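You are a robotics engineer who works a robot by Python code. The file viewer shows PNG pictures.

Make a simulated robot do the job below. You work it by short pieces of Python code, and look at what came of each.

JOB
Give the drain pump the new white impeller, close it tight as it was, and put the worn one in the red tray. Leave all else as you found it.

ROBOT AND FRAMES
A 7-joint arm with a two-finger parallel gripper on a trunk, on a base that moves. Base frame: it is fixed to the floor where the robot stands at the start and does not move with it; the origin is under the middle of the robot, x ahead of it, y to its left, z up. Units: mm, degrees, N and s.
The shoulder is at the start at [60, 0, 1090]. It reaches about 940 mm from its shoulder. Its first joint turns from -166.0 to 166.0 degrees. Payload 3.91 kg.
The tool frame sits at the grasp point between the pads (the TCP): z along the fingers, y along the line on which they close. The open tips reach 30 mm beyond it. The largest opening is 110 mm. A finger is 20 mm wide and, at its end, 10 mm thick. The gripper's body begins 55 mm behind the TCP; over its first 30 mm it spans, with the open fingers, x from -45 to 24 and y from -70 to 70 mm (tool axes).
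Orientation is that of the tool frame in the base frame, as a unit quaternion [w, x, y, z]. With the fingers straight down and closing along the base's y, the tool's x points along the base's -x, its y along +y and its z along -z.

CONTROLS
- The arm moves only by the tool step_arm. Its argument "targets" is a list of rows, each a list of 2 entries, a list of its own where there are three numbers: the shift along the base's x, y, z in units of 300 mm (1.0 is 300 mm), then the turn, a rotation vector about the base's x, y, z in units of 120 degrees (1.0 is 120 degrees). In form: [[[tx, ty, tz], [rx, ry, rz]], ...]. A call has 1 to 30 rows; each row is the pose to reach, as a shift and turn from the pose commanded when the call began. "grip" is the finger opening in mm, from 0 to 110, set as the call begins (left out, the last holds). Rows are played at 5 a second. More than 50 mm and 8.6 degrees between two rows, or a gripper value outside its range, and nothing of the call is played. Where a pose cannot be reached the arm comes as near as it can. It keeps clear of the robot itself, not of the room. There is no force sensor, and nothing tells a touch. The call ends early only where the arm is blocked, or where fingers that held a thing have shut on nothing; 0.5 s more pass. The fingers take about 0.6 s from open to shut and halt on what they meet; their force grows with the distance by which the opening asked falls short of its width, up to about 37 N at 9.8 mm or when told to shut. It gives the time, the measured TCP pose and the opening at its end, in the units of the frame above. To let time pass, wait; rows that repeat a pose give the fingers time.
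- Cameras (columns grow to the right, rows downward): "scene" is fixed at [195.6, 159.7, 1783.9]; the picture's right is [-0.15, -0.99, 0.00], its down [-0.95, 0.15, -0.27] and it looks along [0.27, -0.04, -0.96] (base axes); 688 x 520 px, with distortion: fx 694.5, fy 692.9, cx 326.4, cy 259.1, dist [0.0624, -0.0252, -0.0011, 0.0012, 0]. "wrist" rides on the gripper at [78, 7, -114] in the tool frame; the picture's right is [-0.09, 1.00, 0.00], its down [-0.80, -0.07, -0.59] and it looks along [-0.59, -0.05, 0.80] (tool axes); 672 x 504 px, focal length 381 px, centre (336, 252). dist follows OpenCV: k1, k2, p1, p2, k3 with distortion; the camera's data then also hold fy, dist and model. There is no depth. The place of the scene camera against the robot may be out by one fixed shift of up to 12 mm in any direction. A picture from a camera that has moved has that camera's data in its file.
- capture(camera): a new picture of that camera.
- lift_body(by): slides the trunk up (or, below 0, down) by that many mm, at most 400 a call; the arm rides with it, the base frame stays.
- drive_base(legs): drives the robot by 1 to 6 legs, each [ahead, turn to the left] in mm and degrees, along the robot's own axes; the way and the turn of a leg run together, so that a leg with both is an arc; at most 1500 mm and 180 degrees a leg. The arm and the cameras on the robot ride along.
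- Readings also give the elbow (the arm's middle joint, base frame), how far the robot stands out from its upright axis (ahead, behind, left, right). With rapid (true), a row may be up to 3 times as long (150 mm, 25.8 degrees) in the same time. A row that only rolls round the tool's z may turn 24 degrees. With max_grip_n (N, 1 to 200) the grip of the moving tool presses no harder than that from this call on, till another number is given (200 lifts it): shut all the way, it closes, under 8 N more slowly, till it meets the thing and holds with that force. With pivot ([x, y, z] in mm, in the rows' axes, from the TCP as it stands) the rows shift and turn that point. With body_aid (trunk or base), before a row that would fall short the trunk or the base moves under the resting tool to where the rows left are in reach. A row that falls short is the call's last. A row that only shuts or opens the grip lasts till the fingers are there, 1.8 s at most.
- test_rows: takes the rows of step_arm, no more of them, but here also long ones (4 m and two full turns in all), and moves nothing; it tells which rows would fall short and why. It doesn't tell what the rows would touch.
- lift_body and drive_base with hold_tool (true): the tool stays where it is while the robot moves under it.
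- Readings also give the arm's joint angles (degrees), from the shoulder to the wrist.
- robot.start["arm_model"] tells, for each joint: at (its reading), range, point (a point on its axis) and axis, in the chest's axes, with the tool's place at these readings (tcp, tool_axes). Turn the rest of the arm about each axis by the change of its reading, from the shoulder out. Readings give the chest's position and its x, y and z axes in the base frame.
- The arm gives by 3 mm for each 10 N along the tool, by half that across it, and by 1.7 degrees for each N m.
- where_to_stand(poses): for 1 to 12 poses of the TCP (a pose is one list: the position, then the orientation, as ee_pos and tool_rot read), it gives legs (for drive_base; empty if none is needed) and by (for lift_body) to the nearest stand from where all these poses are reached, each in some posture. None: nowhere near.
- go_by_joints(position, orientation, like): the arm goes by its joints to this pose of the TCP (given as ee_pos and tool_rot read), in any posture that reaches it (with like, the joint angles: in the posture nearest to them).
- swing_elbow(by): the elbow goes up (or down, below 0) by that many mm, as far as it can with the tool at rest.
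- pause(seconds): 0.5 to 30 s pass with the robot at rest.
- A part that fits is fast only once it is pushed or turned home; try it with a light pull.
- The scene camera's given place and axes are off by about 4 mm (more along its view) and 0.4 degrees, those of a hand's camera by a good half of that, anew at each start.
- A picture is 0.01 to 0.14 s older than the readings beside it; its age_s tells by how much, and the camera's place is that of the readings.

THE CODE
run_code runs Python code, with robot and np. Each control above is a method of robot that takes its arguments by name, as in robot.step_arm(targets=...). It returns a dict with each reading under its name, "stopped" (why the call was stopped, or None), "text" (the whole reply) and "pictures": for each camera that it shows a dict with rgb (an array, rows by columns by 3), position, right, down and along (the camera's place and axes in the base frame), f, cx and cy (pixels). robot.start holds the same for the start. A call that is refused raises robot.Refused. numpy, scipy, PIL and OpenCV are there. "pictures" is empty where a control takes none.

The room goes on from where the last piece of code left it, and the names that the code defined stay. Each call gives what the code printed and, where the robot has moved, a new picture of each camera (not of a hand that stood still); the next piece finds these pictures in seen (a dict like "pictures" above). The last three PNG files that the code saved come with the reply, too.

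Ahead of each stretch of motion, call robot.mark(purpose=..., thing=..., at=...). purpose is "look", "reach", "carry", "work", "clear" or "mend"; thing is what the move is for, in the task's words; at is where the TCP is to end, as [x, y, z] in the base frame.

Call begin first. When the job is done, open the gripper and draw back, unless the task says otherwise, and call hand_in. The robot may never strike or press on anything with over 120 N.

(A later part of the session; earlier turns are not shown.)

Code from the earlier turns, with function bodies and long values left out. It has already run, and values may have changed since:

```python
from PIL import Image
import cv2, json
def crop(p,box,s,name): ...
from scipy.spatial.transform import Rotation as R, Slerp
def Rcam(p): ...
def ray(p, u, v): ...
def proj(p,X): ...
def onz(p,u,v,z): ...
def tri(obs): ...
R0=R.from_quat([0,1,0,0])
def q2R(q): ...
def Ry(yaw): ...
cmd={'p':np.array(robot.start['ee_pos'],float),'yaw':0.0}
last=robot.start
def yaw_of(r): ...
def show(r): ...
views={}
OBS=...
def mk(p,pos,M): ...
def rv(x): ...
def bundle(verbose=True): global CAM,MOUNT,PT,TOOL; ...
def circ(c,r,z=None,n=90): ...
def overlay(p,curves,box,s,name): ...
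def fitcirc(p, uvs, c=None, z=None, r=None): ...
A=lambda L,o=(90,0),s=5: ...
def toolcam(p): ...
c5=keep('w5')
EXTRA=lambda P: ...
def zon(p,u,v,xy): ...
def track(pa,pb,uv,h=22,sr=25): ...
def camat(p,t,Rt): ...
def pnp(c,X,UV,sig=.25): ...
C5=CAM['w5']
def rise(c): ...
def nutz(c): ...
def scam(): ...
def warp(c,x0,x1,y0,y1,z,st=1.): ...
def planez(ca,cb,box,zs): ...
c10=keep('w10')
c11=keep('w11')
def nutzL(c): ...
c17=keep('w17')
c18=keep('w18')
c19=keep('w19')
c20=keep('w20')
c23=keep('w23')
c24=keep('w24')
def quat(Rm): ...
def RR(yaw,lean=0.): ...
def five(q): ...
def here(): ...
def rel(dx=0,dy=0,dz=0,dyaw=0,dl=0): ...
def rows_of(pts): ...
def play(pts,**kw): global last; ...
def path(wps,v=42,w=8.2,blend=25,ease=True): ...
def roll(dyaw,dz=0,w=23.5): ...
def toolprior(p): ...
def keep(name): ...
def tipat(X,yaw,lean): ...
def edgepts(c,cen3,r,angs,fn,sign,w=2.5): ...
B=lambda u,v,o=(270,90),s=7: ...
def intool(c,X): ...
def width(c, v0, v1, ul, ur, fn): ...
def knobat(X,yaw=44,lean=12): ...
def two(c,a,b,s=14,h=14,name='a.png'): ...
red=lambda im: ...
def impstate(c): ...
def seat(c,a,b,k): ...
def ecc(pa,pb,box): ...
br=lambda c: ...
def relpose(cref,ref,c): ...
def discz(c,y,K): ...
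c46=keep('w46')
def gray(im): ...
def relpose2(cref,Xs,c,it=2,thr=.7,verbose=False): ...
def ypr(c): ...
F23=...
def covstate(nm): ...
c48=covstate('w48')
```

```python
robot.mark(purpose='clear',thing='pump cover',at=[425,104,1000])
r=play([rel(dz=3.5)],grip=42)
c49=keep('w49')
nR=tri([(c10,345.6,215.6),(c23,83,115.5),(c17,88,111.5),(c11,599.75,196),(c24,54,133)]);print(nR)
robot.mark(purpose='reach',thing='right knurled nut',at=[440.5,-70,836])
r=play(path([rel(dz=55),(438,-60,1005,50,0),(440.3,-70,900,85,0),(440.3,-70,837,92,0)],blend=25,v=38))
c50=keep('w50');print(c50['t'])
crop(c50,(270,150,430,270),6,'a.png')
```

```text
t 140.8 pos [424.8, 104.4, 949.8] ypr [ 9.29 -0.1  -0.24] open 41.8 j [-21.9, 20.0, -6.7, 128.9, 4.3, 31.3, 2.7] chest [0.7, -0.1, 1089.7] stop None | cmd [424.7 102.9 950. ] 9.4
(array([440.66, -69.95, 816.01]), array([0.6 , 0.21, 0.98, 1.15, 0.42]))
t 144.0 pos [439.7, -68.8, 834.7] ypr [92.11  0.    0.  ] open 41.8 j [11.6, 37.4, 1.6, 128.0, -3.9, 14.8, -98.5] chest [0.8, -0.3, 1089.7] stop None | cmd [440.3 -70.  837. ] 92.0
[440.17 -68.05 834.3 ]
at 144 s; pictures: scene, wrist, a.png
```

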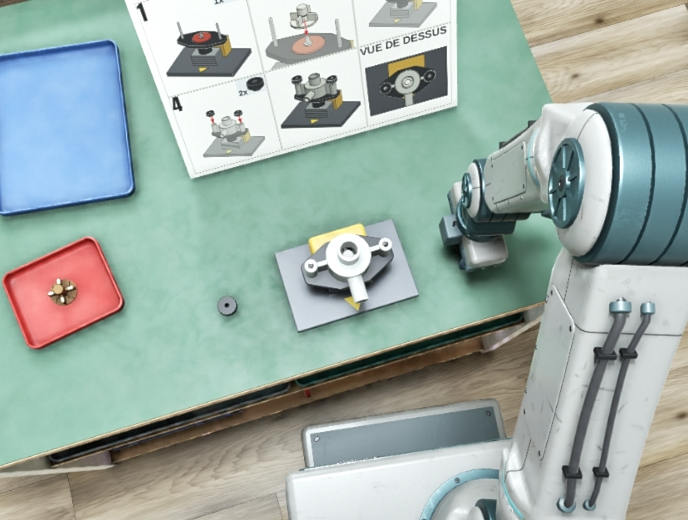

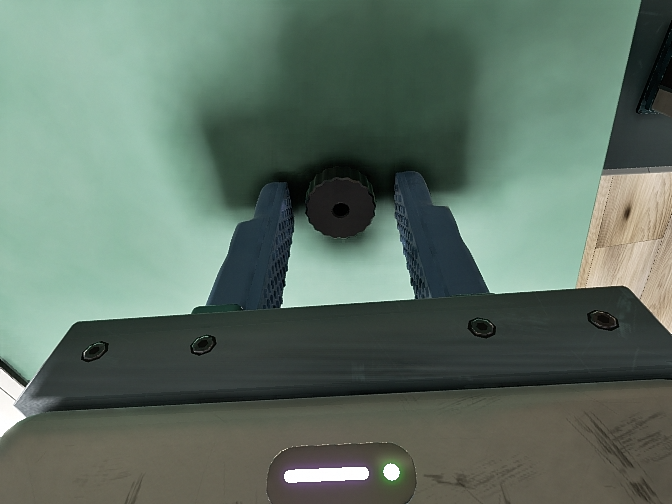

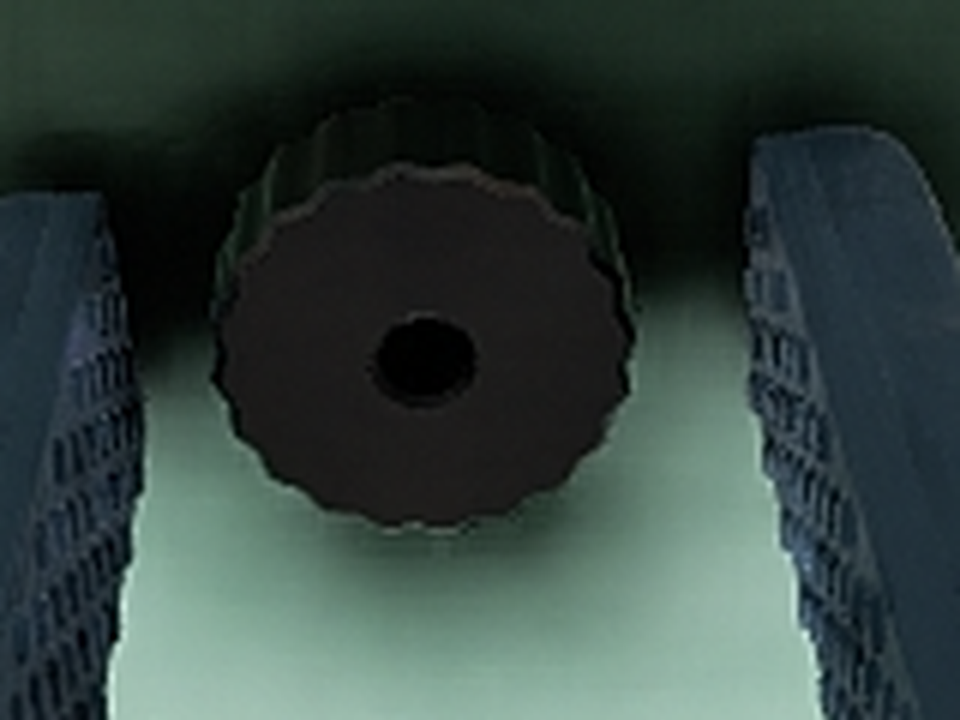

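```python
n=onz(c50,340.9,210.2,816.3);print(n)
d=n-c50['t']
r=play([rel(d[0],d[1],0)])
r=play([here()],grip=0)
c51=keep('w51');uvn=track(c50,c51,(340.9,210.2),h=20);print(c51['t'],uvn,intool(c51,onz(c51,*uvn[0],816.3)))
NT=intool(c51,onz(c51,*uvn[0],816.3))
robot.mark(purpose='carry',thing='right knurled nut',at=[432.5,54,955])
r=play(path([rel(dz=60,dyaw=5),(438,-55,985,135,0),(432.3,53,990,168,0),(432.3,53,969,172,0)],blend=22,v=38))
c52=keep('w52');print(c52['t'])
crop(c52,(90,80,450,320),3.8,'a.png')
```

```text
[440.87 -69.83 816.3 ]
t 144.5 pos [440.0, -70.5, 835.2] ypr [91.94  0.    0.  ] open 41.8 j [11.9, 37.4, 1.6, 127.8, -4.0, 14.9, -98.6] chest [0.7, -0.4, 1089.7] stop None | cmd [441.   -71.78 837.  ] 92.0
t 145.1 pos [440.2, -70.3, 835.1] ypr [91.94  0.    0.  ] open 25.9 j [11.9, 37.4, 1.6, 127.8, -4.0, 14.9, -98.6] chest [0.7, -0.3, 1089.7] stop None | cmd [441.   -71.78 837.  ] 92.0
[440.53 -69.49 835.21] (array([343.3, 214. ]), 0.9239664673805237) [-0.51  0.1  18.91]
t 148.2 pos [431.9, 52.6, 968.0] ypr [172.2   -0.11   0.12] open 25.9 j [15.1, 18.8, 26.4, 128.9, -14.4, 35.1, -150.1] chest [0.5, -0.2, 1089.9] stop None | cmd [432.3  53.  969. ] 172.0
[431.03  53.78 968.25]
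at 148 s; pictures: scene, wrist, a.png
```

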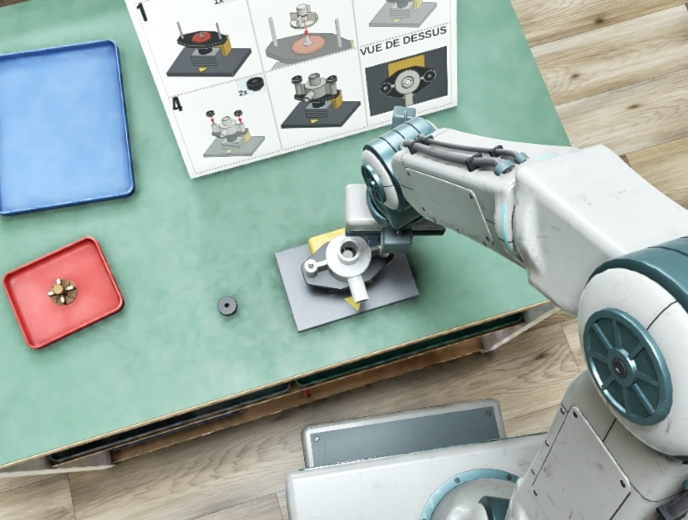

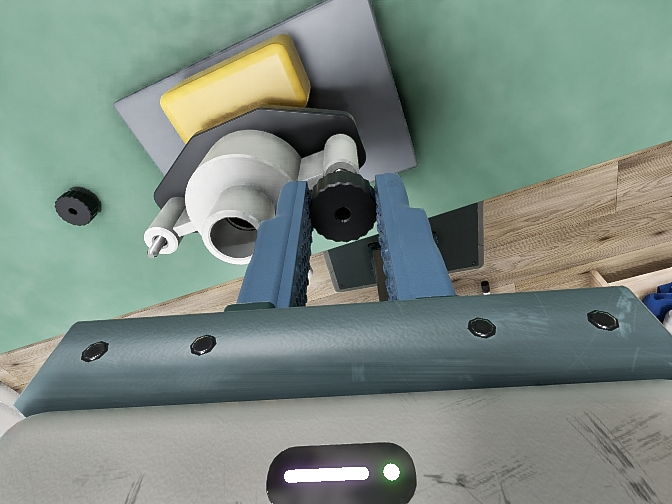

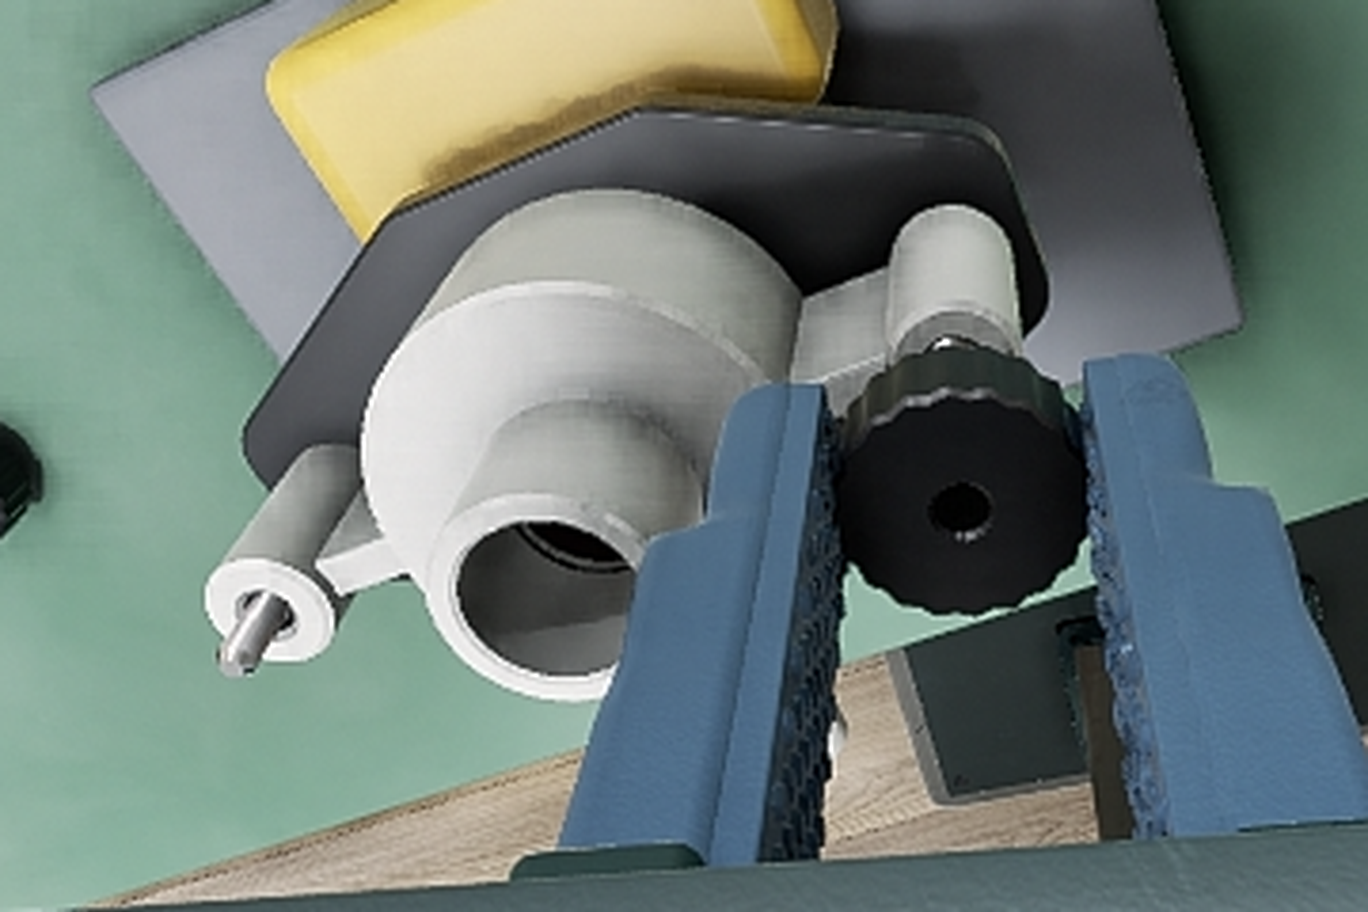

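```python
F5=[(onz(C5,*uv,z),h) for uv,z,h in [(OBS['fl']['w5'],881.7,6),(OBS['p4']['w5'],812.1,6),(OBS['p2']['w5'],812.1,7),((145,208),881,5),((186,146),881.7,5),((353,126),881.7,6),((153,107),853,7),((283,50),853,7)]]
def shifted(c,d,dyaw=0): return camat(c,c['t']+np.array(d),rv([0,0,dyaw])@c['Rt'])
def inR(c,v=False):
    cc=relpose2(C5,F5,shifted(c,[-1.0,1.2,0],-.3),verbose=v);uv,s=track(c5,c,(342.8,213.2),h=30)
    X=zon(cc,*uv,[431.1,55.7]);print('   tool',cc['t'],ypr(cc),'uv',uv,'on axis',X,'| read',c['t'],'cmd',cmd['p']);cc['nz']=X[2];return cc
for nm in ('w5','w7','u0','u1','u2'): 
    print(nm);inR(camat(views[nm],*toolprior(views[nm])))
cc=inR(c52,True);print('nut',cc['t']+cc['Rt']@NT)
print('left stud',onz(cc,90+237/3.8,80+664/3.8,928.3),PT['nutL'])
print('boss',fitcirc(cc,A([(893,352),(915,320),(953,306),(995,318),(1020,350)],(90,80),3.8),z=915.8,r=8.3))
```

```text
w5
   tool [430.63  55.61 952.34] [172.08  -0.09  -0.  ] uv [342.8 213.2] on axis [431.08  55.58 934.47] | read [430.4   55.54 952.71] cmd [432.3  53.  969. ]
w7
   tool [430.61  55.73 955.33] [171.86  -0.06   0.11] uv [342.8 210. ] on axis [431.08  55.62 935.03] | read [431.8   55.25 955.13] cmd [432.3  53.  969. ]
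u0
   tool [431.16  55.67 953.65] [171.51   0.04   0.02] uv [342.8 214.2] on axis [431.11  55.74 935.6 ] | read [431.98  54.47 953.98] cmd [432.3  53.  969. ]
u1
   tool [431.11  55.63 955.  ] [171.75   0.15  -0.12] uv [342.8 213.8] on axis [431.11  55.74 936.66] | read [431.74  54.08 955.59] cmd [432.3  53.  969. ]
u2
   tool [430.49  56.44 957.59] [171.66   0.2    0.04] uv [342.8 213.2] on axis [431.23  56.34 940.07] | read [430.97  55.48 957.61] cmd [432.3  53.  969. ]
[0.96, 0.89, 0.95, 0.99, 0.99, 0.88, 0.99, 0.99] [-0.38  0.45 -0.13  0.   -0.12 -0.1  -0.03  0.11  0.24 -0.04 -0.08 -0.12
  0.25  0.02  0.22 -0.17]
   tool [430.1   54.92 967.73] [171.7    0.02   0.01] uv [342.6 214.4] on axis [430.93  54.9  951.34] | read [431.03  53.78 968.25] cmd [432.3  53.  969. ]
nut [429.59  54.89 948.83]
left stud [416.96 153.53 928.3 ] [416.55 154.54 933.17]
boss (array([429.47,  55.18]), 915.8, 8.3, np.float64(0.12321936995995049))
at 148 s; pictures: none, as the robot has not moved
```

```python
r=play(path([rel(1.2,.8,-2),rel(1.2,.8,-9)],v=4))
cc=inR(keep('w53'));print('nut',cc['t']+cc['Rt']@NT)
if cc['t'][2]<961.3:
    r=play(path([rel(0,0,-5.7)],v=4))
    cc=inR(keep('w54'));print('nut',cc['t']+cc['Rt']@NT)
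```

```text
t 149.6 pos [433.7, 55.7, 957.4] ypr [172.09  -0.11   0.12] open 25.9 j [14.1, 20.3, 25.6, 128.9, -15.8, 33.9, -148.6] chest [0.5, -0.4, 1089.9] stop None | cmd [433.5  53.8 960. ] 172.0
   tool [431.79  56.2  958.43] [171.54   0.03   0.15] uv [342.8 214.8] on axis [431.23  56.34 939.97] | read [433.08  56.2  958.55] cmd [433.5  53.8 960. ]
nut [431.28  56.12 939.52]
t 150.4 pos [430.8, 52.9, 955.0] ypr [172.09  -0.22   0.13] open 25.9 j [13.9, 20.9, 25.3, 128.9, -16.3, 33.5, -148.3] chest [-1.1, -0.6, 1090.1] stop None | cmd [433.5  53.8 954.3] 172.0
   tool [431.34  55.58 954.44] [171.42  -0.1    0.09] uv [342.8 214.6] on axis [431.09  55.67 936.44] | read [431.27  53.9  955.24] cmd [433.5  53.8 954.3]
nut [430.79  55.53 935.54]
at 150 s; pictures: scene, wrist
```

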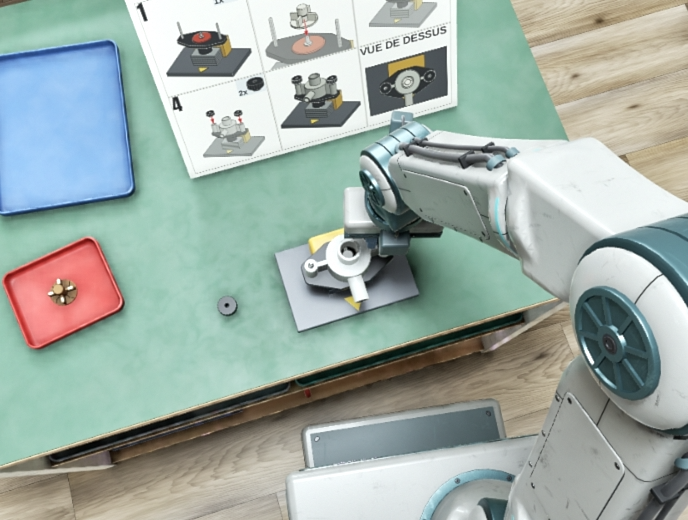

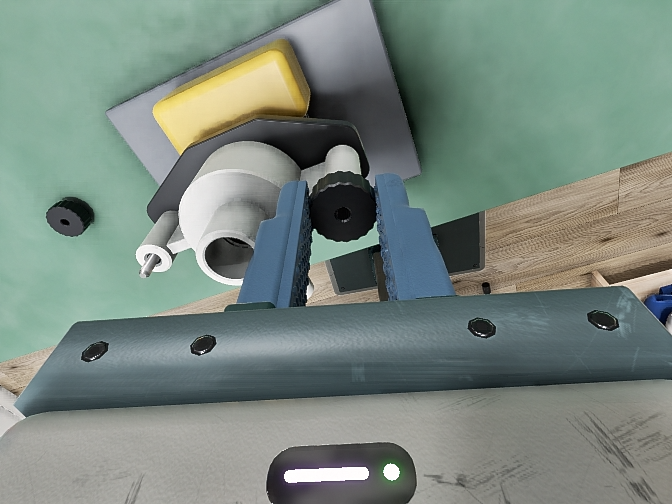

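```python
robot.mark(purpose='work',thing='right knurled nut: screw on',at=[432.3,54,953])
r=play(path([rel(-1.2,0,-1.3,-360)],w=23.5));tight={'R':360}
cc=inR(keep('x0'));zs_=[cc['nz']]
r=play(path([(432.0,53.8,955.3,172,0)],w=23.5),grip=35)
cc=inR(keep('x0o'))
r=play([here()],grip=0)
r=play(roll(-360,-1.0));tight['R']+=360
cc=inR(keep('x1'));zs_.append(cc['nz'])
```

```text
t 154.4 pos [432.7, 54.7, 953.6] ypr [172.32   0.02   0.34] open 25.9 j [-59.1, 33.3, -61.0, 129.1, 44.6, 42.8, 154.3] chest [-0.9, -0.6, 1089.8] stop None | cmd [432.3  53.8 953. ] -188.0
   tool [431.51  55.55 954.07] [171.98  -0.03   0.18] uv [343.  214.6] on axis [431.07  55.57 935.73] | read [432.52  54.36 954.44] cmd [432.3  53.8 953. ]
t 158.3 pos [432.3, 56.7, 955.6] ypr [172.09   0.01   0.11] open 34.7 j [13.4, 20.6, 24.9, 129.0, -15.7, 33.4, -148.7] chest [-0.1, 0.6, 1090.1] stop None | cmd [432.   53.8 955.3] 172.0
   tool [431.34  57.04 955.35] [171.52   0.01   0.  ] uv [347. 212.] on axis [431.06  55.46 935.9 ] | read [432.69  56.51 955.64] cmd [432.   53.8 955.3]
t 158.9 pos [432.4, 53.3, 954.5] ypr [171.98   0.02   0.23] open 25.4 j [13.4, 20.5, 24.8, 129.0, -15.9, 33.4, -148.7] chest [-0.3, 0.3, 1090.1] stop None | cmd [432.   53.8 955.3] 172.0
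t 162.9 pos [432.5, 53.4, 954.2] ypr [171.62  -0.1    0.24] open 25.4 j [-59.2, 33.4, -61.2, 129.1, 44.8, 42.9, 154.9] chest [-0.3, 0.1, 1090.3] stop None | cmd [432.   53.8 954.3] -188.0
   tool [431.13  55.68 954.5 ] [171.29   0.     0.24] uv [343.2 212.4] on axis [431.06  55.5  935.15] | read [432.22  53.9  954.57] cmd [432.   53.8 954.3]
at 163 s; pictures: scene, wrist
```

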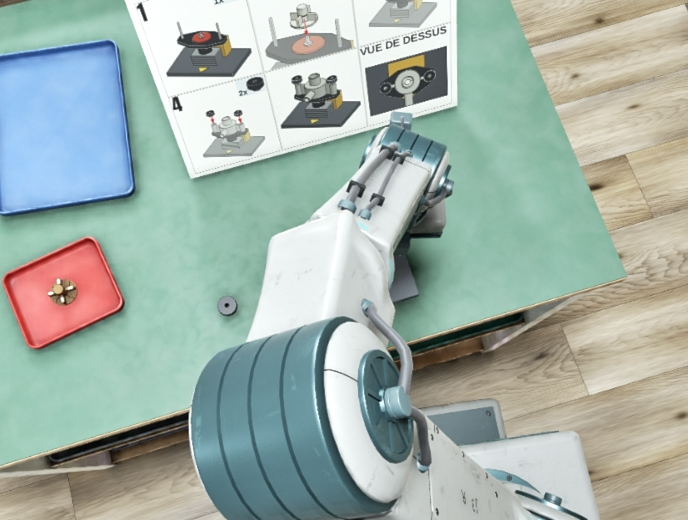

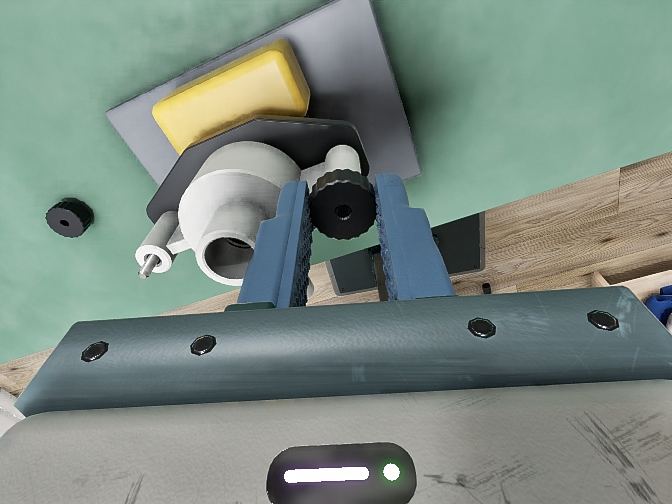

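```python
robot.mark(purpose='work',thing='right knurled nut: screw on',at=[432.3,54,952])
for i,(z,g) in enumerate(((954.2,200),(953.4,8))):
    r=play(path([(432.0,53.2,z,172,0)],w=23.5),grip=35)
    r=play([here()],grip=0,max_grip_n=g)
    ca=keep('x%da'%(i+2))
    r=play(roll(-360,-.9));tight['R']+=360
    cc=inR(keep('x%d'%(i+2)));zs_.append(cc['nz'])
    if abs(ypr(cc)[0]-171.5)>2: break
print(zs_)
def pair(cs,box=(290,155,400,255),s=6,name='a.png',gam=.55):
    w,h=(box[2]-box[0])*s,(box[3]-box[1])*s;o=Image.new('RGB',(w*len(cs),h))
    for i,c in enumerate(cs): o.paste(Image.fromarray((255*(c['rgb']/255.)**gam).astype(np.uint8)).crop(box).resize((w,h),Image.LANCZOS),(w*i,0))
    o.save(name)
pair([ca,cc])
```

```text
t 166.8 pos [431.3, 53.0, 953.0] ypr [171.98   0.24   0.21] open 34.5 j [13.8, 20.6, 25.3, 129.4, -16.5, 32.8, -148.1] chest [0.2, -1.1, 1089.0] stop None | cmd [432.   53.2 954.2] 172.0
t 167.6 pos [431.3, 53.2, 952.9] ypr [171.98   0.25   0.33] open 25.6 j [13.6, 20.6, 25.1, 129.4, -16.7, 32.8, -147.7] chest [0.2, -1.2, 1089.0] stop None | cmd [432.   53.2 954.2] 172.0
t 171.6 pos [433.1, 54.2, 952.4] ypr [172.09   0.13   0.22] open 25.6 j [-59.2, 33.4, -61.1, 129.4, 45.2, 42.4, 154.0] chest [0.0, -1.3, 1091.0] stop None | cmd [432.   53.2 953.3] -188.0
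   tool [430.91  55.8  953.05] [171.63   0.13   0.23] uv [343.  212.8] on axis [431.09  55.66 934.34] | read [432.58  54.69 953.04] cmd [432.   53.2 953.3]
t 175.6 pos [431.7, 54.3, 953.2] ypr [172.09   0.01   0.11] open 34.6 j [13.9, 21.1, 25.4, 129.2, -16.8, 32.8, -147.8] chest [-0.1, -1.4, 1090.8] stop None | cmd [432.   53.2 953.4] 172.0
t 176.5 pos [432.4, 55.1, 950.9] ypr [171.98  -0.1    0.24] open 26.4 j [13.8, 21.1, 25.3, 129.2, -16.9, 32.9, -147.7] chest [0.0, -1.6, 1090.7] stop None | cmd [432.   53.2 953.4] 172.0
t 180.5 pos [432.9, 54.9, 950.5] ypr [171.51   0.22  -0.13] open 26.0 j [-59.1, 33.7, -61.3, 129.4, 46.1, 42.6, 153.7] chest [0.0, -1.6, 1090.6] stop None | cmd [432.   53.2 952.5] -188.0
   tool [431.64  55.67 951.58] [171.03   0.32  -0.05] uv [343.8 215.8] on axis [431.06  55.51 933.83] | read [432.97  54.9  951.43] cmd [432.   53.2 952.5]
[np.float64(935.7343817684535), np.float64(935.1482241813638), np.float64(934.338938132784), np.float64(933.8256981262018)]
at 180 s; pictures: scene, wrist, a.png
```

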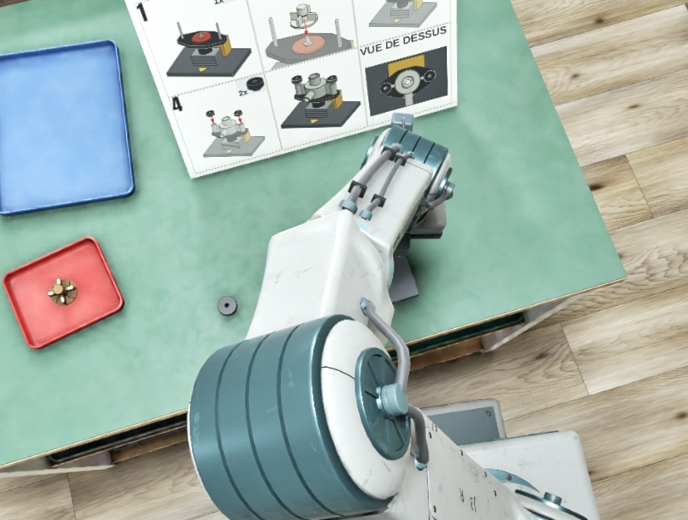

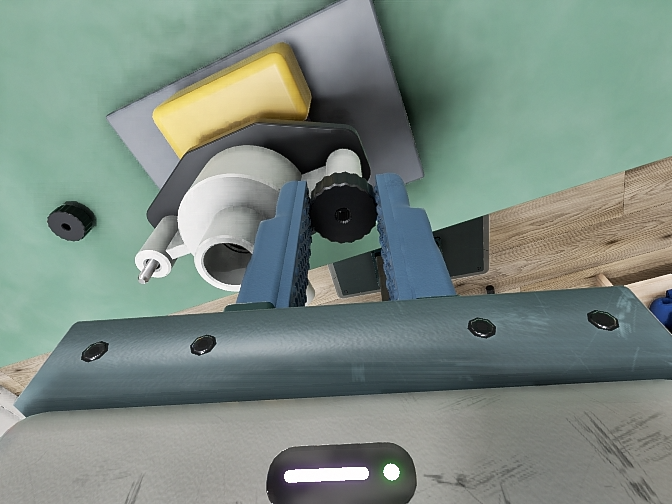

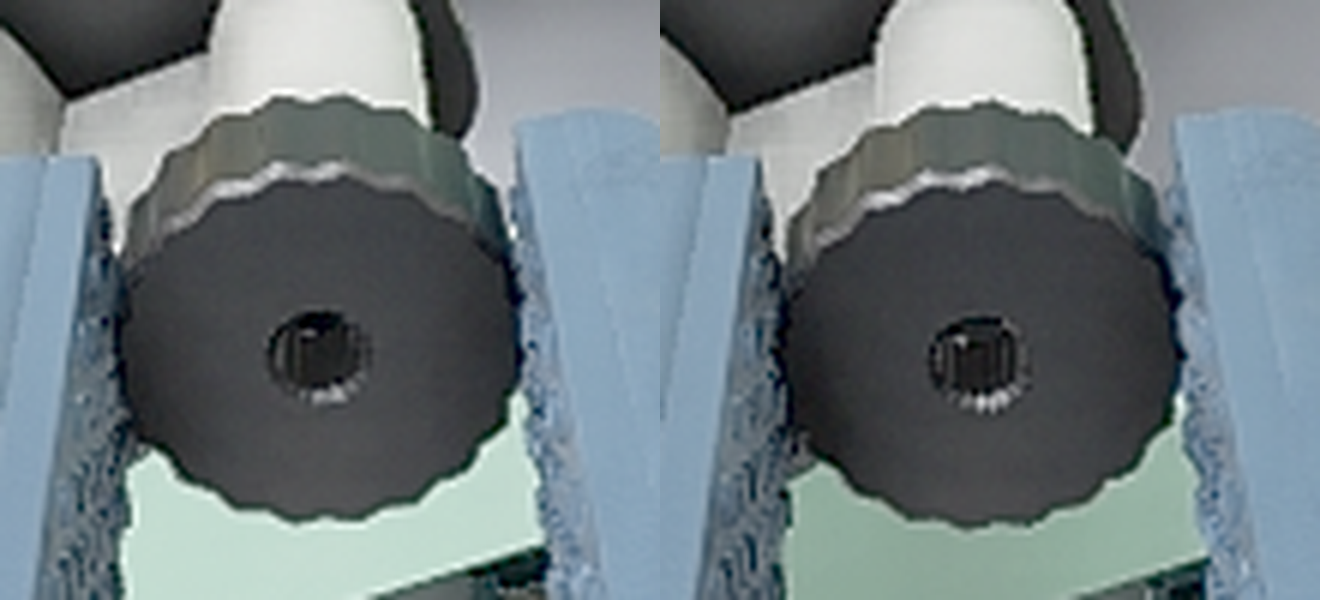

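```python
def phase(c,X,N=20,full=False):
    # angle of the knurl (mod 360/N) in the frame of c, from the far rim's outline
    y=ypr(c)[0];angs=np.arange(-62,62.1,1.)+y;z=X[2]-.6
    E=edgepts(c,[X[0],X[1],z],13.2,angs,lambda im:im[...,1],1,w=1.5)
    rr=np.array([np.linalg.norm(onz(c,*e,z)[:2]-X[:2]) for e in E]);a=np.radians(angs)
    out=[]
    for n in ([N] if not full else range(14,27)):
        M=np.c_[np.ones_like(a),np.cos(a),np.sin(a),np.cos(n*a),np.sin(n*a)];k=np.linalg.lstsq(M,rr,rcond=None)[0]
        out.append((n,round(float(np.hypot(k[3],k[4])),3),round(float(np.degrees(np.arctan2(k[4],k[3]))/n%(360/n)),1)))
    return out if full else out[0][1:]
def nutX(cc): uv,s=track(c5,cc,(342.8,213.2),h=30);return zon(cc,*uv,[431.1,55.7])
print(phase(cc,nutX(cc),full=True))
print('orig R',phase(CAM['w3'],PT['nutR']),phase(CAM['w4'],PT['nutR']),phase(CAM['w2'],PT['nutR']))
for nm in ('w5','w54','x0','x0o','x1','x2a','x2','x3a','x3'):
    c=inR(camat(views[nm],*toolprior(views[nm])));print(nm,phase(c,nutX(c)))
print(last['text'])
```

```text
[(14, 0.01, 18.0), (15, 0.044, 4.7), (16, 0.053, 15.5), (17, 0.025, 8.5), (18, 0.113, 1.0), (19, 0.226, 10.3), (20, 0.263, 0.4), (21, 0.214, 8.6), (22, 0.112, 15.8), (23, 0.01, 4.8), (24, 0.04, 6.9), (25, 0.024, 13.4), (26, 0.018, 12.3)]
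orig R (0.262, 8.2) (0.281, 8.4) (0.231, 7.7)
   tool [430.63  55.61 952.34] [172.08  -0.09  -0.  ] uv [342.8 213.2] on axis [431.08  55.58 934.47] | read [430.4   55.54 952.71] cmd [432.   53.2 952.5]
w5 (0.288, 12.6)
   tool [431.34  55.58 954.44] [171.42  -0.1    0.09] uv [342.8 214.6] on axis [431.09  55.67 936.44] | read [431.27  53.9  955.24] cmd [432.   53.2 952.5]
w54 (0.261, 12.1)
   tool [431.51  55.55 954.07] [171.98  -0.03   0.18] uv [343.  214.6] on axis [431.07  55.57 935.73] | read [432.52  54.36 954.44] cmd [432.   53.2 952.5]
x0 (0.255, 12.4)
   tool [431.34  57.04 955.35] [171.52   0.01   0.  ] uv [347. 212.] on axis [431.06  55.46 935.9 ] | read [432.69  56.51 955.64] cmd [432.   53.2 952.5]
x0o (0.253, 14.3)
   tool [431.13  55.68 954.5 ] [171.29   0.     0.24] uv [343.2 212.4] on axis [431.06  55.5  935.15] | read [432.22  53.9  954.57] cmd [432.   53.2 952.5]
x1 (0.269, 14.1)
   tool [430.56  55.79 953.04] [171.38   0.31   0.2 ] uv [342.8 212.8] on axis [431.09  55.67 934.81] | read [431.41  54.1  953.43] cmd [432.   53.2 952.5]
x2a (0.249, 14.6)
   tool [430.91  55.8  953.05] [171.63   0.13   0.23] uv [343.  212.8] on axis [431.09  55.66 934.34] | read [432.58  54.69 953.04] cmd [432.   53.2 952.5]
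x2 (0.238, 14.7)
   tool [431.    55.64 951.51] [171.41   0.07   0.14] uv [343.4 214.8] on axis [431.04  55.43 934.17] | read [432.43  55.02 951.51] cmd [432.   53.2 952.5]
x3a (0.258, 15.4)
   tool [431.64  55.67 951.58] [171.03   0.32  -0.05] uv [343.8 215.8] on axis [431.06  55.51 933.83] | read [432.97  54.9  951.43] cmd [432.   53.2 952.5]
x3 (0.263, 0.4)
clock: 180.5
ee_pos: [432.9, 54.9, 950.5]
tool_rot: [-0.001, 0.997, -0.074, 0.002]
opening: 26.0
joint angles: [-59.1, 33.7, -61.3, 129.4, 46.1, 42.6, 153.7]
elbow: [205.8, 177.4, 1398.2]
joints allow a turn about the tool's z of: [40.0, -360.0]
trunk travel left (down, up): [-535.0, 75.0]
robot x, y, heading: [2.2, -0.0, -0.1]
stands out: [534.0, 250.0, 258.0, 258.0]
chest position: [0.0, -1.6, 1090.6]
chest axes: [[1.0, -0.0003, -0.0001], [0.0003, 1.0, 0.0002], [0.0001, -0.0002, 1.0]]
at 180 s; pictures: none, as the robot has not moved
```

```python
def stateR(nm,dy=0,d=(-1.0,1.2,0)):
    c=keep(nm);cc=relpose2(C5,F5,shifted(c,d,dy),it=3,verbose=True);X=nutX(cc)
    print('   world yaw',ypr(c)[0].round(2),'pump-frame yaw',ypr(cc)[0].round(2),'nut',X,'phase',phase(cc,X));return cc
robot.mark(purpose='work',thing='right knurled nut: tighten',at=[432.3,54,952])
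r=play([here(),rel(dyaw=-6),rel(dyaw=-12)],grip=0,max_grip_n=20)
cc=stateR('x4')
```

```text
t 181.4 pos [432.6, 54.9, 950.5] ypr [159.72   0.25   0.07] open 25.6 j [-60.9, 35.6, -63.9, 129.4, 48.3, 44.2, 163.6] chest [0.0, -1.5, 1090.5] stop None | cmd [432.   53.2 952.5] -200.0
[0.88, 0.85, 0.93, 0.99, 0.94, 0.82, 0.98, 0.97] [-0.24  0.15  0.06  0.18 -0.36 -0.1   0.37  0.07 -0.08  0.4  -0.35 -0.1
  0.23 -0.3   0.53 -0.25]
   world yaw 159.78 pump-frame yaw 159.38 nut [431.32  56.19 933.65] phase (0.225, 11.6)
at 181 s; pictures: scene, wrist
```

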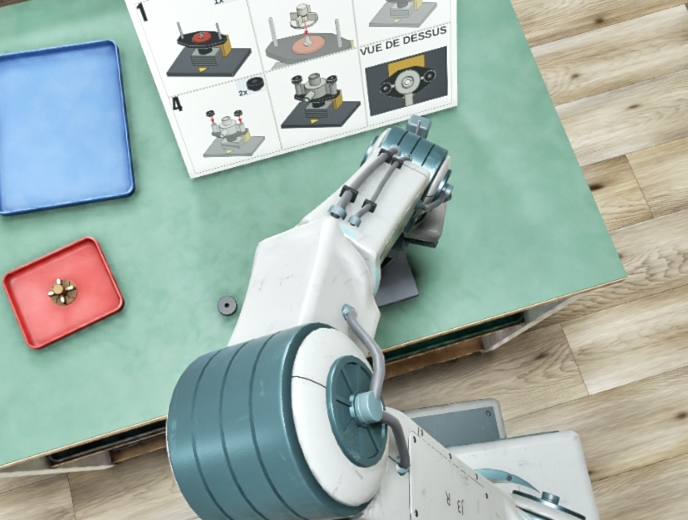

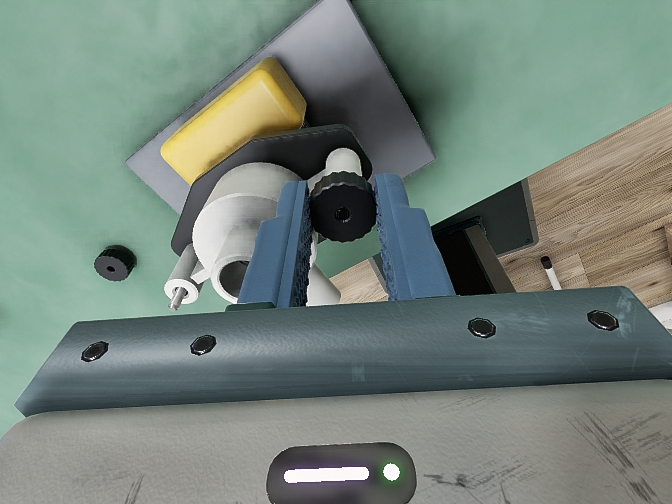

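```python
r=play([rel(dyaw=-3),rel(dyaw=-9)],grip=0,max_grip_n=30)
cc=stateR('x5')
pair([views['x4'],cc])
```

```text
t 182.1 pos [432.5, 54.9, 950.5] ypr [151.15   0.47  -0.  ] open 25.5 j [-64.4, 40.4, -69.5, 129.5, 54.0, 48.3, 167.4] chest [0.1, -1.4, 1090.8] stop None | cmd [432.   53.2 952.5] -209.0
[0.89, 0.91, 0.9, 0.99, 0.9, 0.48, 0.95, 0.93] [-1.31 -4.51  0.23  0.68 -0.27  0.01  0.61  0.79  1.44 -2.76 -0.09 -0.21
 -0.11  0.39]
   world yaw 151.03 pump-frame yaw 150.67 nut [431.49  56.31 932.18] phase (0.131, 4.1)
at 182 s; pictures: scene, wrist, a.png
```

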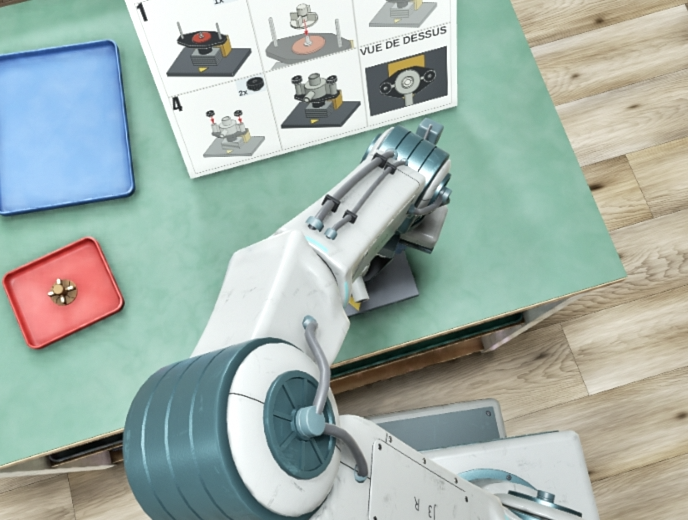

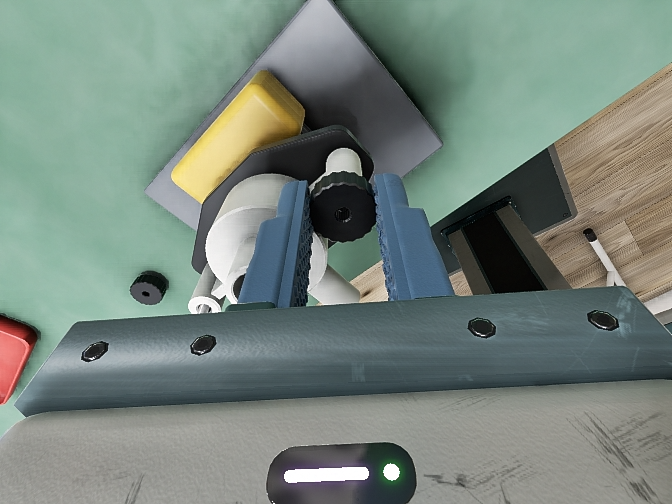

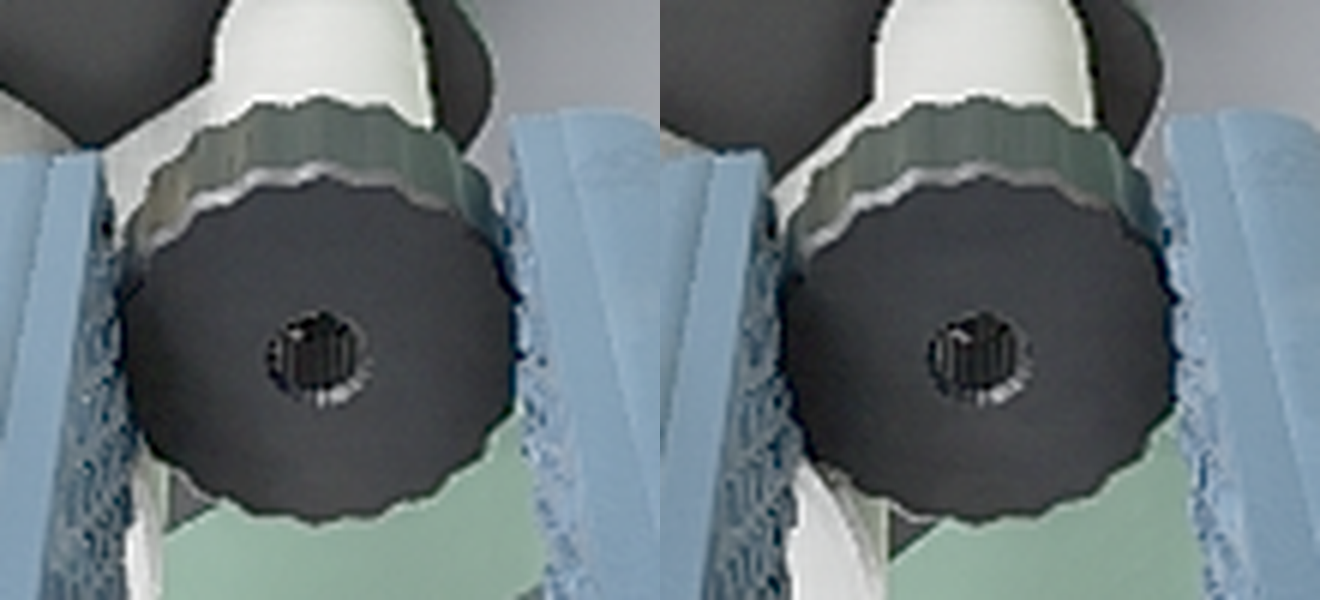

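```python
robot.mark(purpose='work',thing='right knurled nut: tighten',at=[432.3,54,952])
r=play([here()],grip=35)
co=keep('x5o');print('spring back',ecc(views['x5'],co,(125,262,172,312)),ecc(views['x5'],co,(425,128,455,165)),ecc(views['x5'],co,(235,60,290,100)))
r=play(path([(432.2,53.6,953,-166,0)],w=23.5))
r=play([here()],grip=0,max_grip_n=200)
cc=stateR('x6')
r=play([rel(dyaw=-6),rel(dyaw=-13)])
cc=stateR('x7')
pair([views['x6'],cc])
```

```text
t 182.6 pos [432.6, 55.4, 950.7] ypr [150.93  -0.08   0.14] open 35.3 j [-64.4, 40.5, -69.5, 129.3, 53.7, 48.9, 167.9] chest [-0.1, -1.4, 1090.8] stop None | cmd [432.   53.2 952.5] -209.0
spring back [ 1.27 -2.05  1.  ] [ 1.5  -4.04  0.99] [ 0.86 -4.07  0.99]
t 183.9 pos [431.9, 53.7, 953.8] ypr [-165.75    0.14   -0.21] open 35.3 j [-58.6, 33.0, -60.5, 129.3, 45.0, 42.4, 132.1] chest [-0.2, -1.4, 1090.7] stop None | cmd [432.2  53.6 953. ] -166.0
t 184.4 pos [432.3, 53.4, 953.4] ypr [-165.98    0.      0.  ] open 26.1 j [-58.7, 33.1, -60.6, 129.3, 44.9, 42.3, 132.2] chest [0.1, -1.3, 1090.7] stop None | cmd [432.2  53.6 953. ] -166.0
[0.73, 0.29, 0.35, 0.97, 0.9, 0.88, 0.95, 0.87] [ 7.61  4.89 -0.24  0.12  0.43 -0.43 -2.22 -0.75 -0.77 -0.01  0.39  0.09]
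   world yaw -165.97 pump-frame yaw -166.71 nut [431.37  53.95 934.61] phase (0.258, 1.0)
t 185.2 pos [432.3, 53.3, 953.4] ypr [-178.62    0.      0.  ] open 26.1 j [-60.5, 35.1, -63.2, 129.3, 47.5, 44.0, 142.8] chest [-0.1, -1.7, 1090.7] stop None | cmd [432.2  53.6 953. ] -179.0
[0.89, 0.54, 0.96, 0.98, 0.98, 0.91, 0.98, 0.97] [ 1.35  0.29 -0.02 -0.04 -0.   -0.03 -0.01 -0.04 -0.41 -0.03 -0.02 -0.04
 -0.01 -0.07]
   world yaw -178.8 pump-frame yaw -179.07 nut [431.08  55.3  934.01] phase (0.246, 6.3)
at 185 s; pictures: scene, wrist, a.png
```

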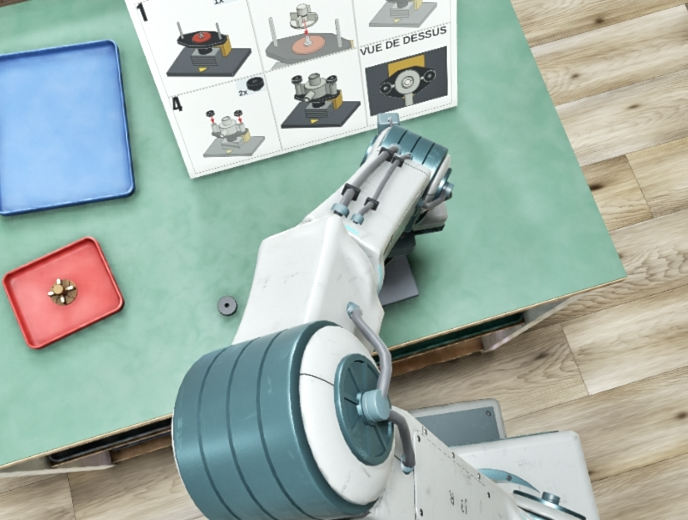

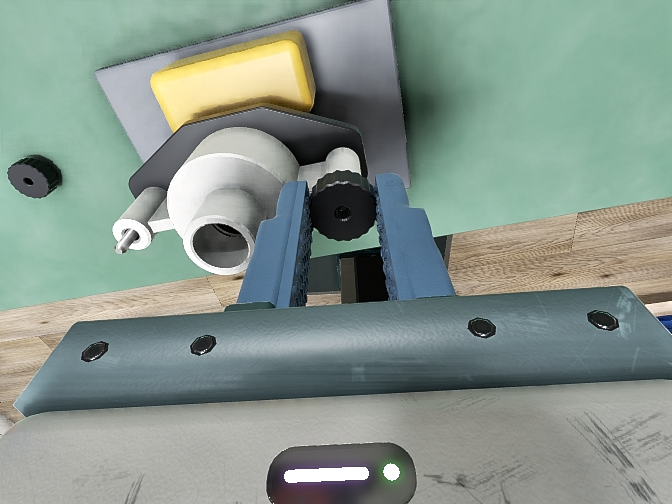

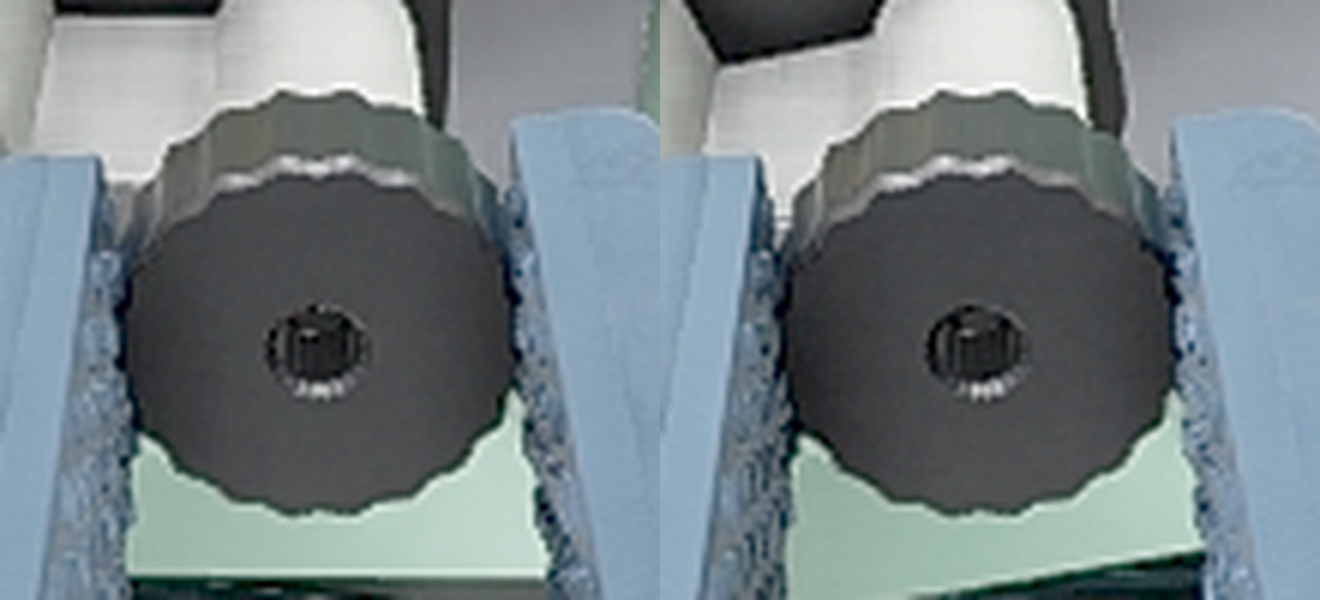

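```python
def findon(cref,x,h,c,sr=35,st=.3):
    T=gray(warp(cref,x[0]-h,x[0]+h,x[1]-h,x[1]+h,x[2],st));I=gray(warp(c,x[0]-h-sr,x[0]+h+sr,x[1]-h-sr,x[1]+h+sr,x[2],st))
    _,s,_,l=cv2.minMaxLoc(cv2.matchTemplate(I,T,cv2.TM_CCOEFF_NORMED));return np.array([x[0]+sr-l[1]*st,x[1]+sr-l[0]*st,x[2]]),s
def wc(nm): return camat(views[nm],*toolprior(views[nm]))
def handphase(c):
    uv,s=track(c5,c,(342.8,213.2),h=30);X=zon(c,*uv,c['t']);a,p=phase(c,X);return (p-ypr(c)[0])%18,a
def ang(x,o): return np.degrees(np.arctan2(x[1]-o[1],x[0]-o[0]))
def nip(prev,nm,step,feat,axis):
    r=play([rel(dyaw=-step*.5),rel(dyaw=-step)]);c=keep(nm)
    slip=(handphase(c)[0]-handphase(prev)[0]+2)%18-2;rots=[]
    for x,h in feat:
        y,s=findon(prev,x,h,c);rots.append((round(float((ang(y,axis)-ang(x,axis)+180)%360-180),2),round(s,2)))
    lag=(ypr(c)[0]-cmd['yaw']+180)%360-180
    print('   slip',round(slip,1),handphase(c)[1],'pump',rots,'lag',round(lag*1.5,2));return c,slip,np.median([a for a,s in rots])
prev=wc('x7');featR=[(onz(prev,131,234,916.5),11),(onz(prev,96,72,812.1),14),(onz(prev,153,78,853),12)]
for i in range(2):
    prev,slip,rot=nip(prev,'x%d'%(8+i),14,featR,[432.3,54])
    if slip>4 or rot<-1.2: break
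pair([views['x7'],prev])
```

```text
t 185.9 pos [432.3, 54.4, 952.6] ypr [167.6   -0.1    0.13] open 26.1 j [-62.6, 38.0, -66.7, 129.1, 50.8, 46.7, 153.5] chest [-0.2, -1.5, 1090.7] stop None | cmd [432.2  53.6 953. ] -193.0
   slip 0.9 0.249 pump [(-0.79, 0.87), (-0.3, 0.96), (0.09, 0.97)] lag 0.59
t 186.6 pos [431.9, 54.5, 952.7] ypr [153.51   0.16   0.2 ] open 25.3 j [-64.4, 40.3, -69.5, 129.2, 53.3, 48.8, 165.4] chest [0.1, -1.5, 1090.6] stop None | cmd [432.2  53.6 953. ] -207.0
   slip 11.7 0.205 pump [(0.07, 0.77), (0.08, 0.95), (1.04, 0.95)] lag 0.52
at 187 s; pictures: scene, wrist, a.png
```

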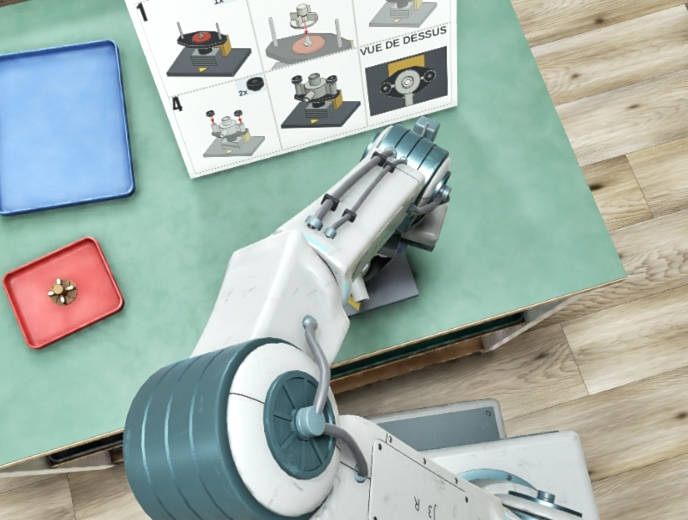

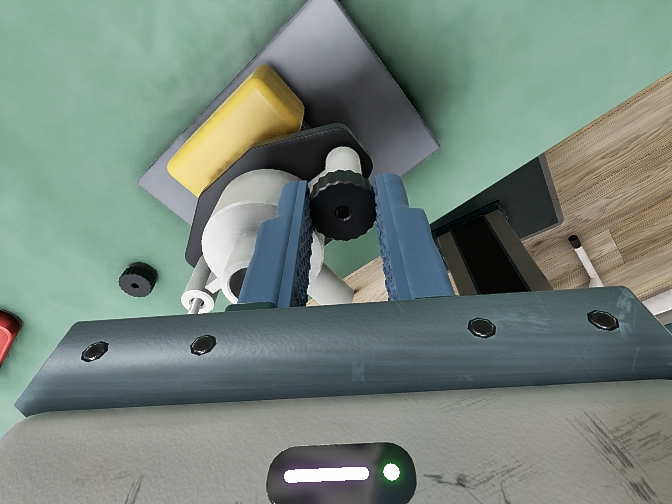

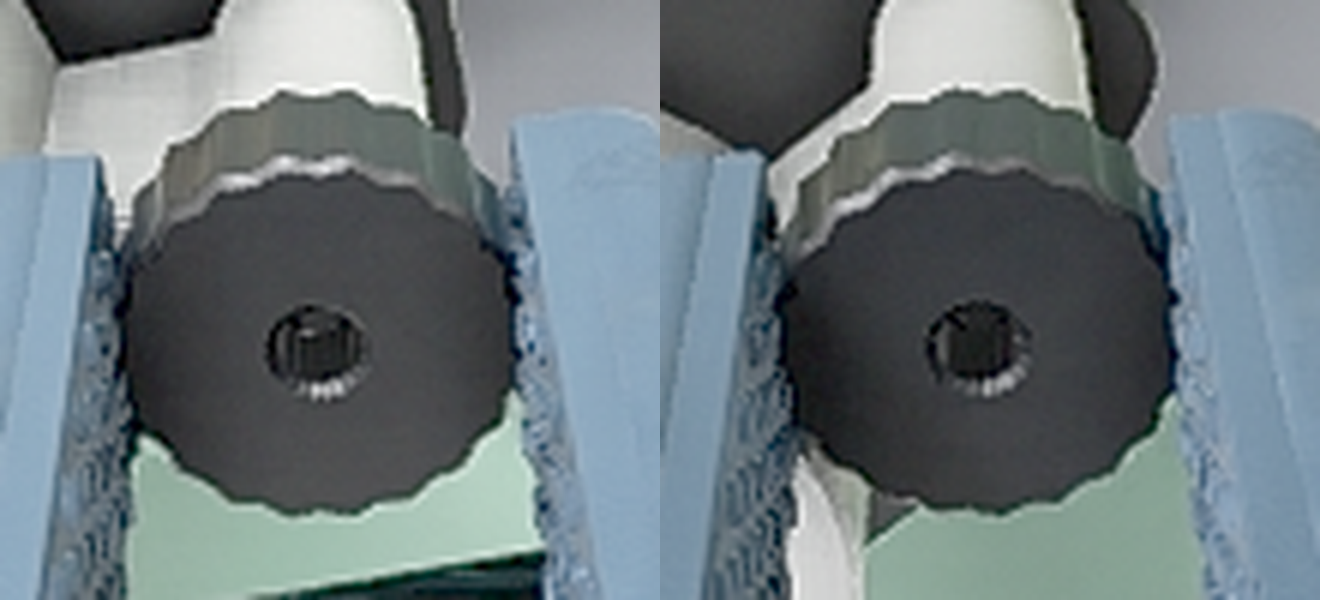

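```python
print(robot.test_rows(targets=rows_of([rel(dyaw=-5.5),rel(dyaw=-11)]))['text'])
prev,slip,rot=nip(prev,'x10',11,featR[1:],[432.3,54])
pair([views['x9'],prev])
for nm in ('x7','x8','x9','x10'):
    c=wc(nm);print(nm,(handphase(c)[0]+ypr(c)[0]-.45)%18)
```

```text
every row is in reach
t 187.3 pos [431.8, 54.5, 952.7] ypr [142.8   -0.07   0.15] open 25.3 j [-67.3, 47.3, -75.8, 129.2, 59.9, 55.4, 170.5] chest [-0.1, -1.3, 1091.0] stop None | cmd [432.2  53.6 953. ] -218.0
   slip 4.1 0.243 pump [(-0.03, 0.95), (0.78, 0.95)] lag 0.77
x7 6.150000000000006
x8 11.25
x9 8.950000000000017
x10 2.25
at 187 s; pictures: scene, wrist, a.png
```

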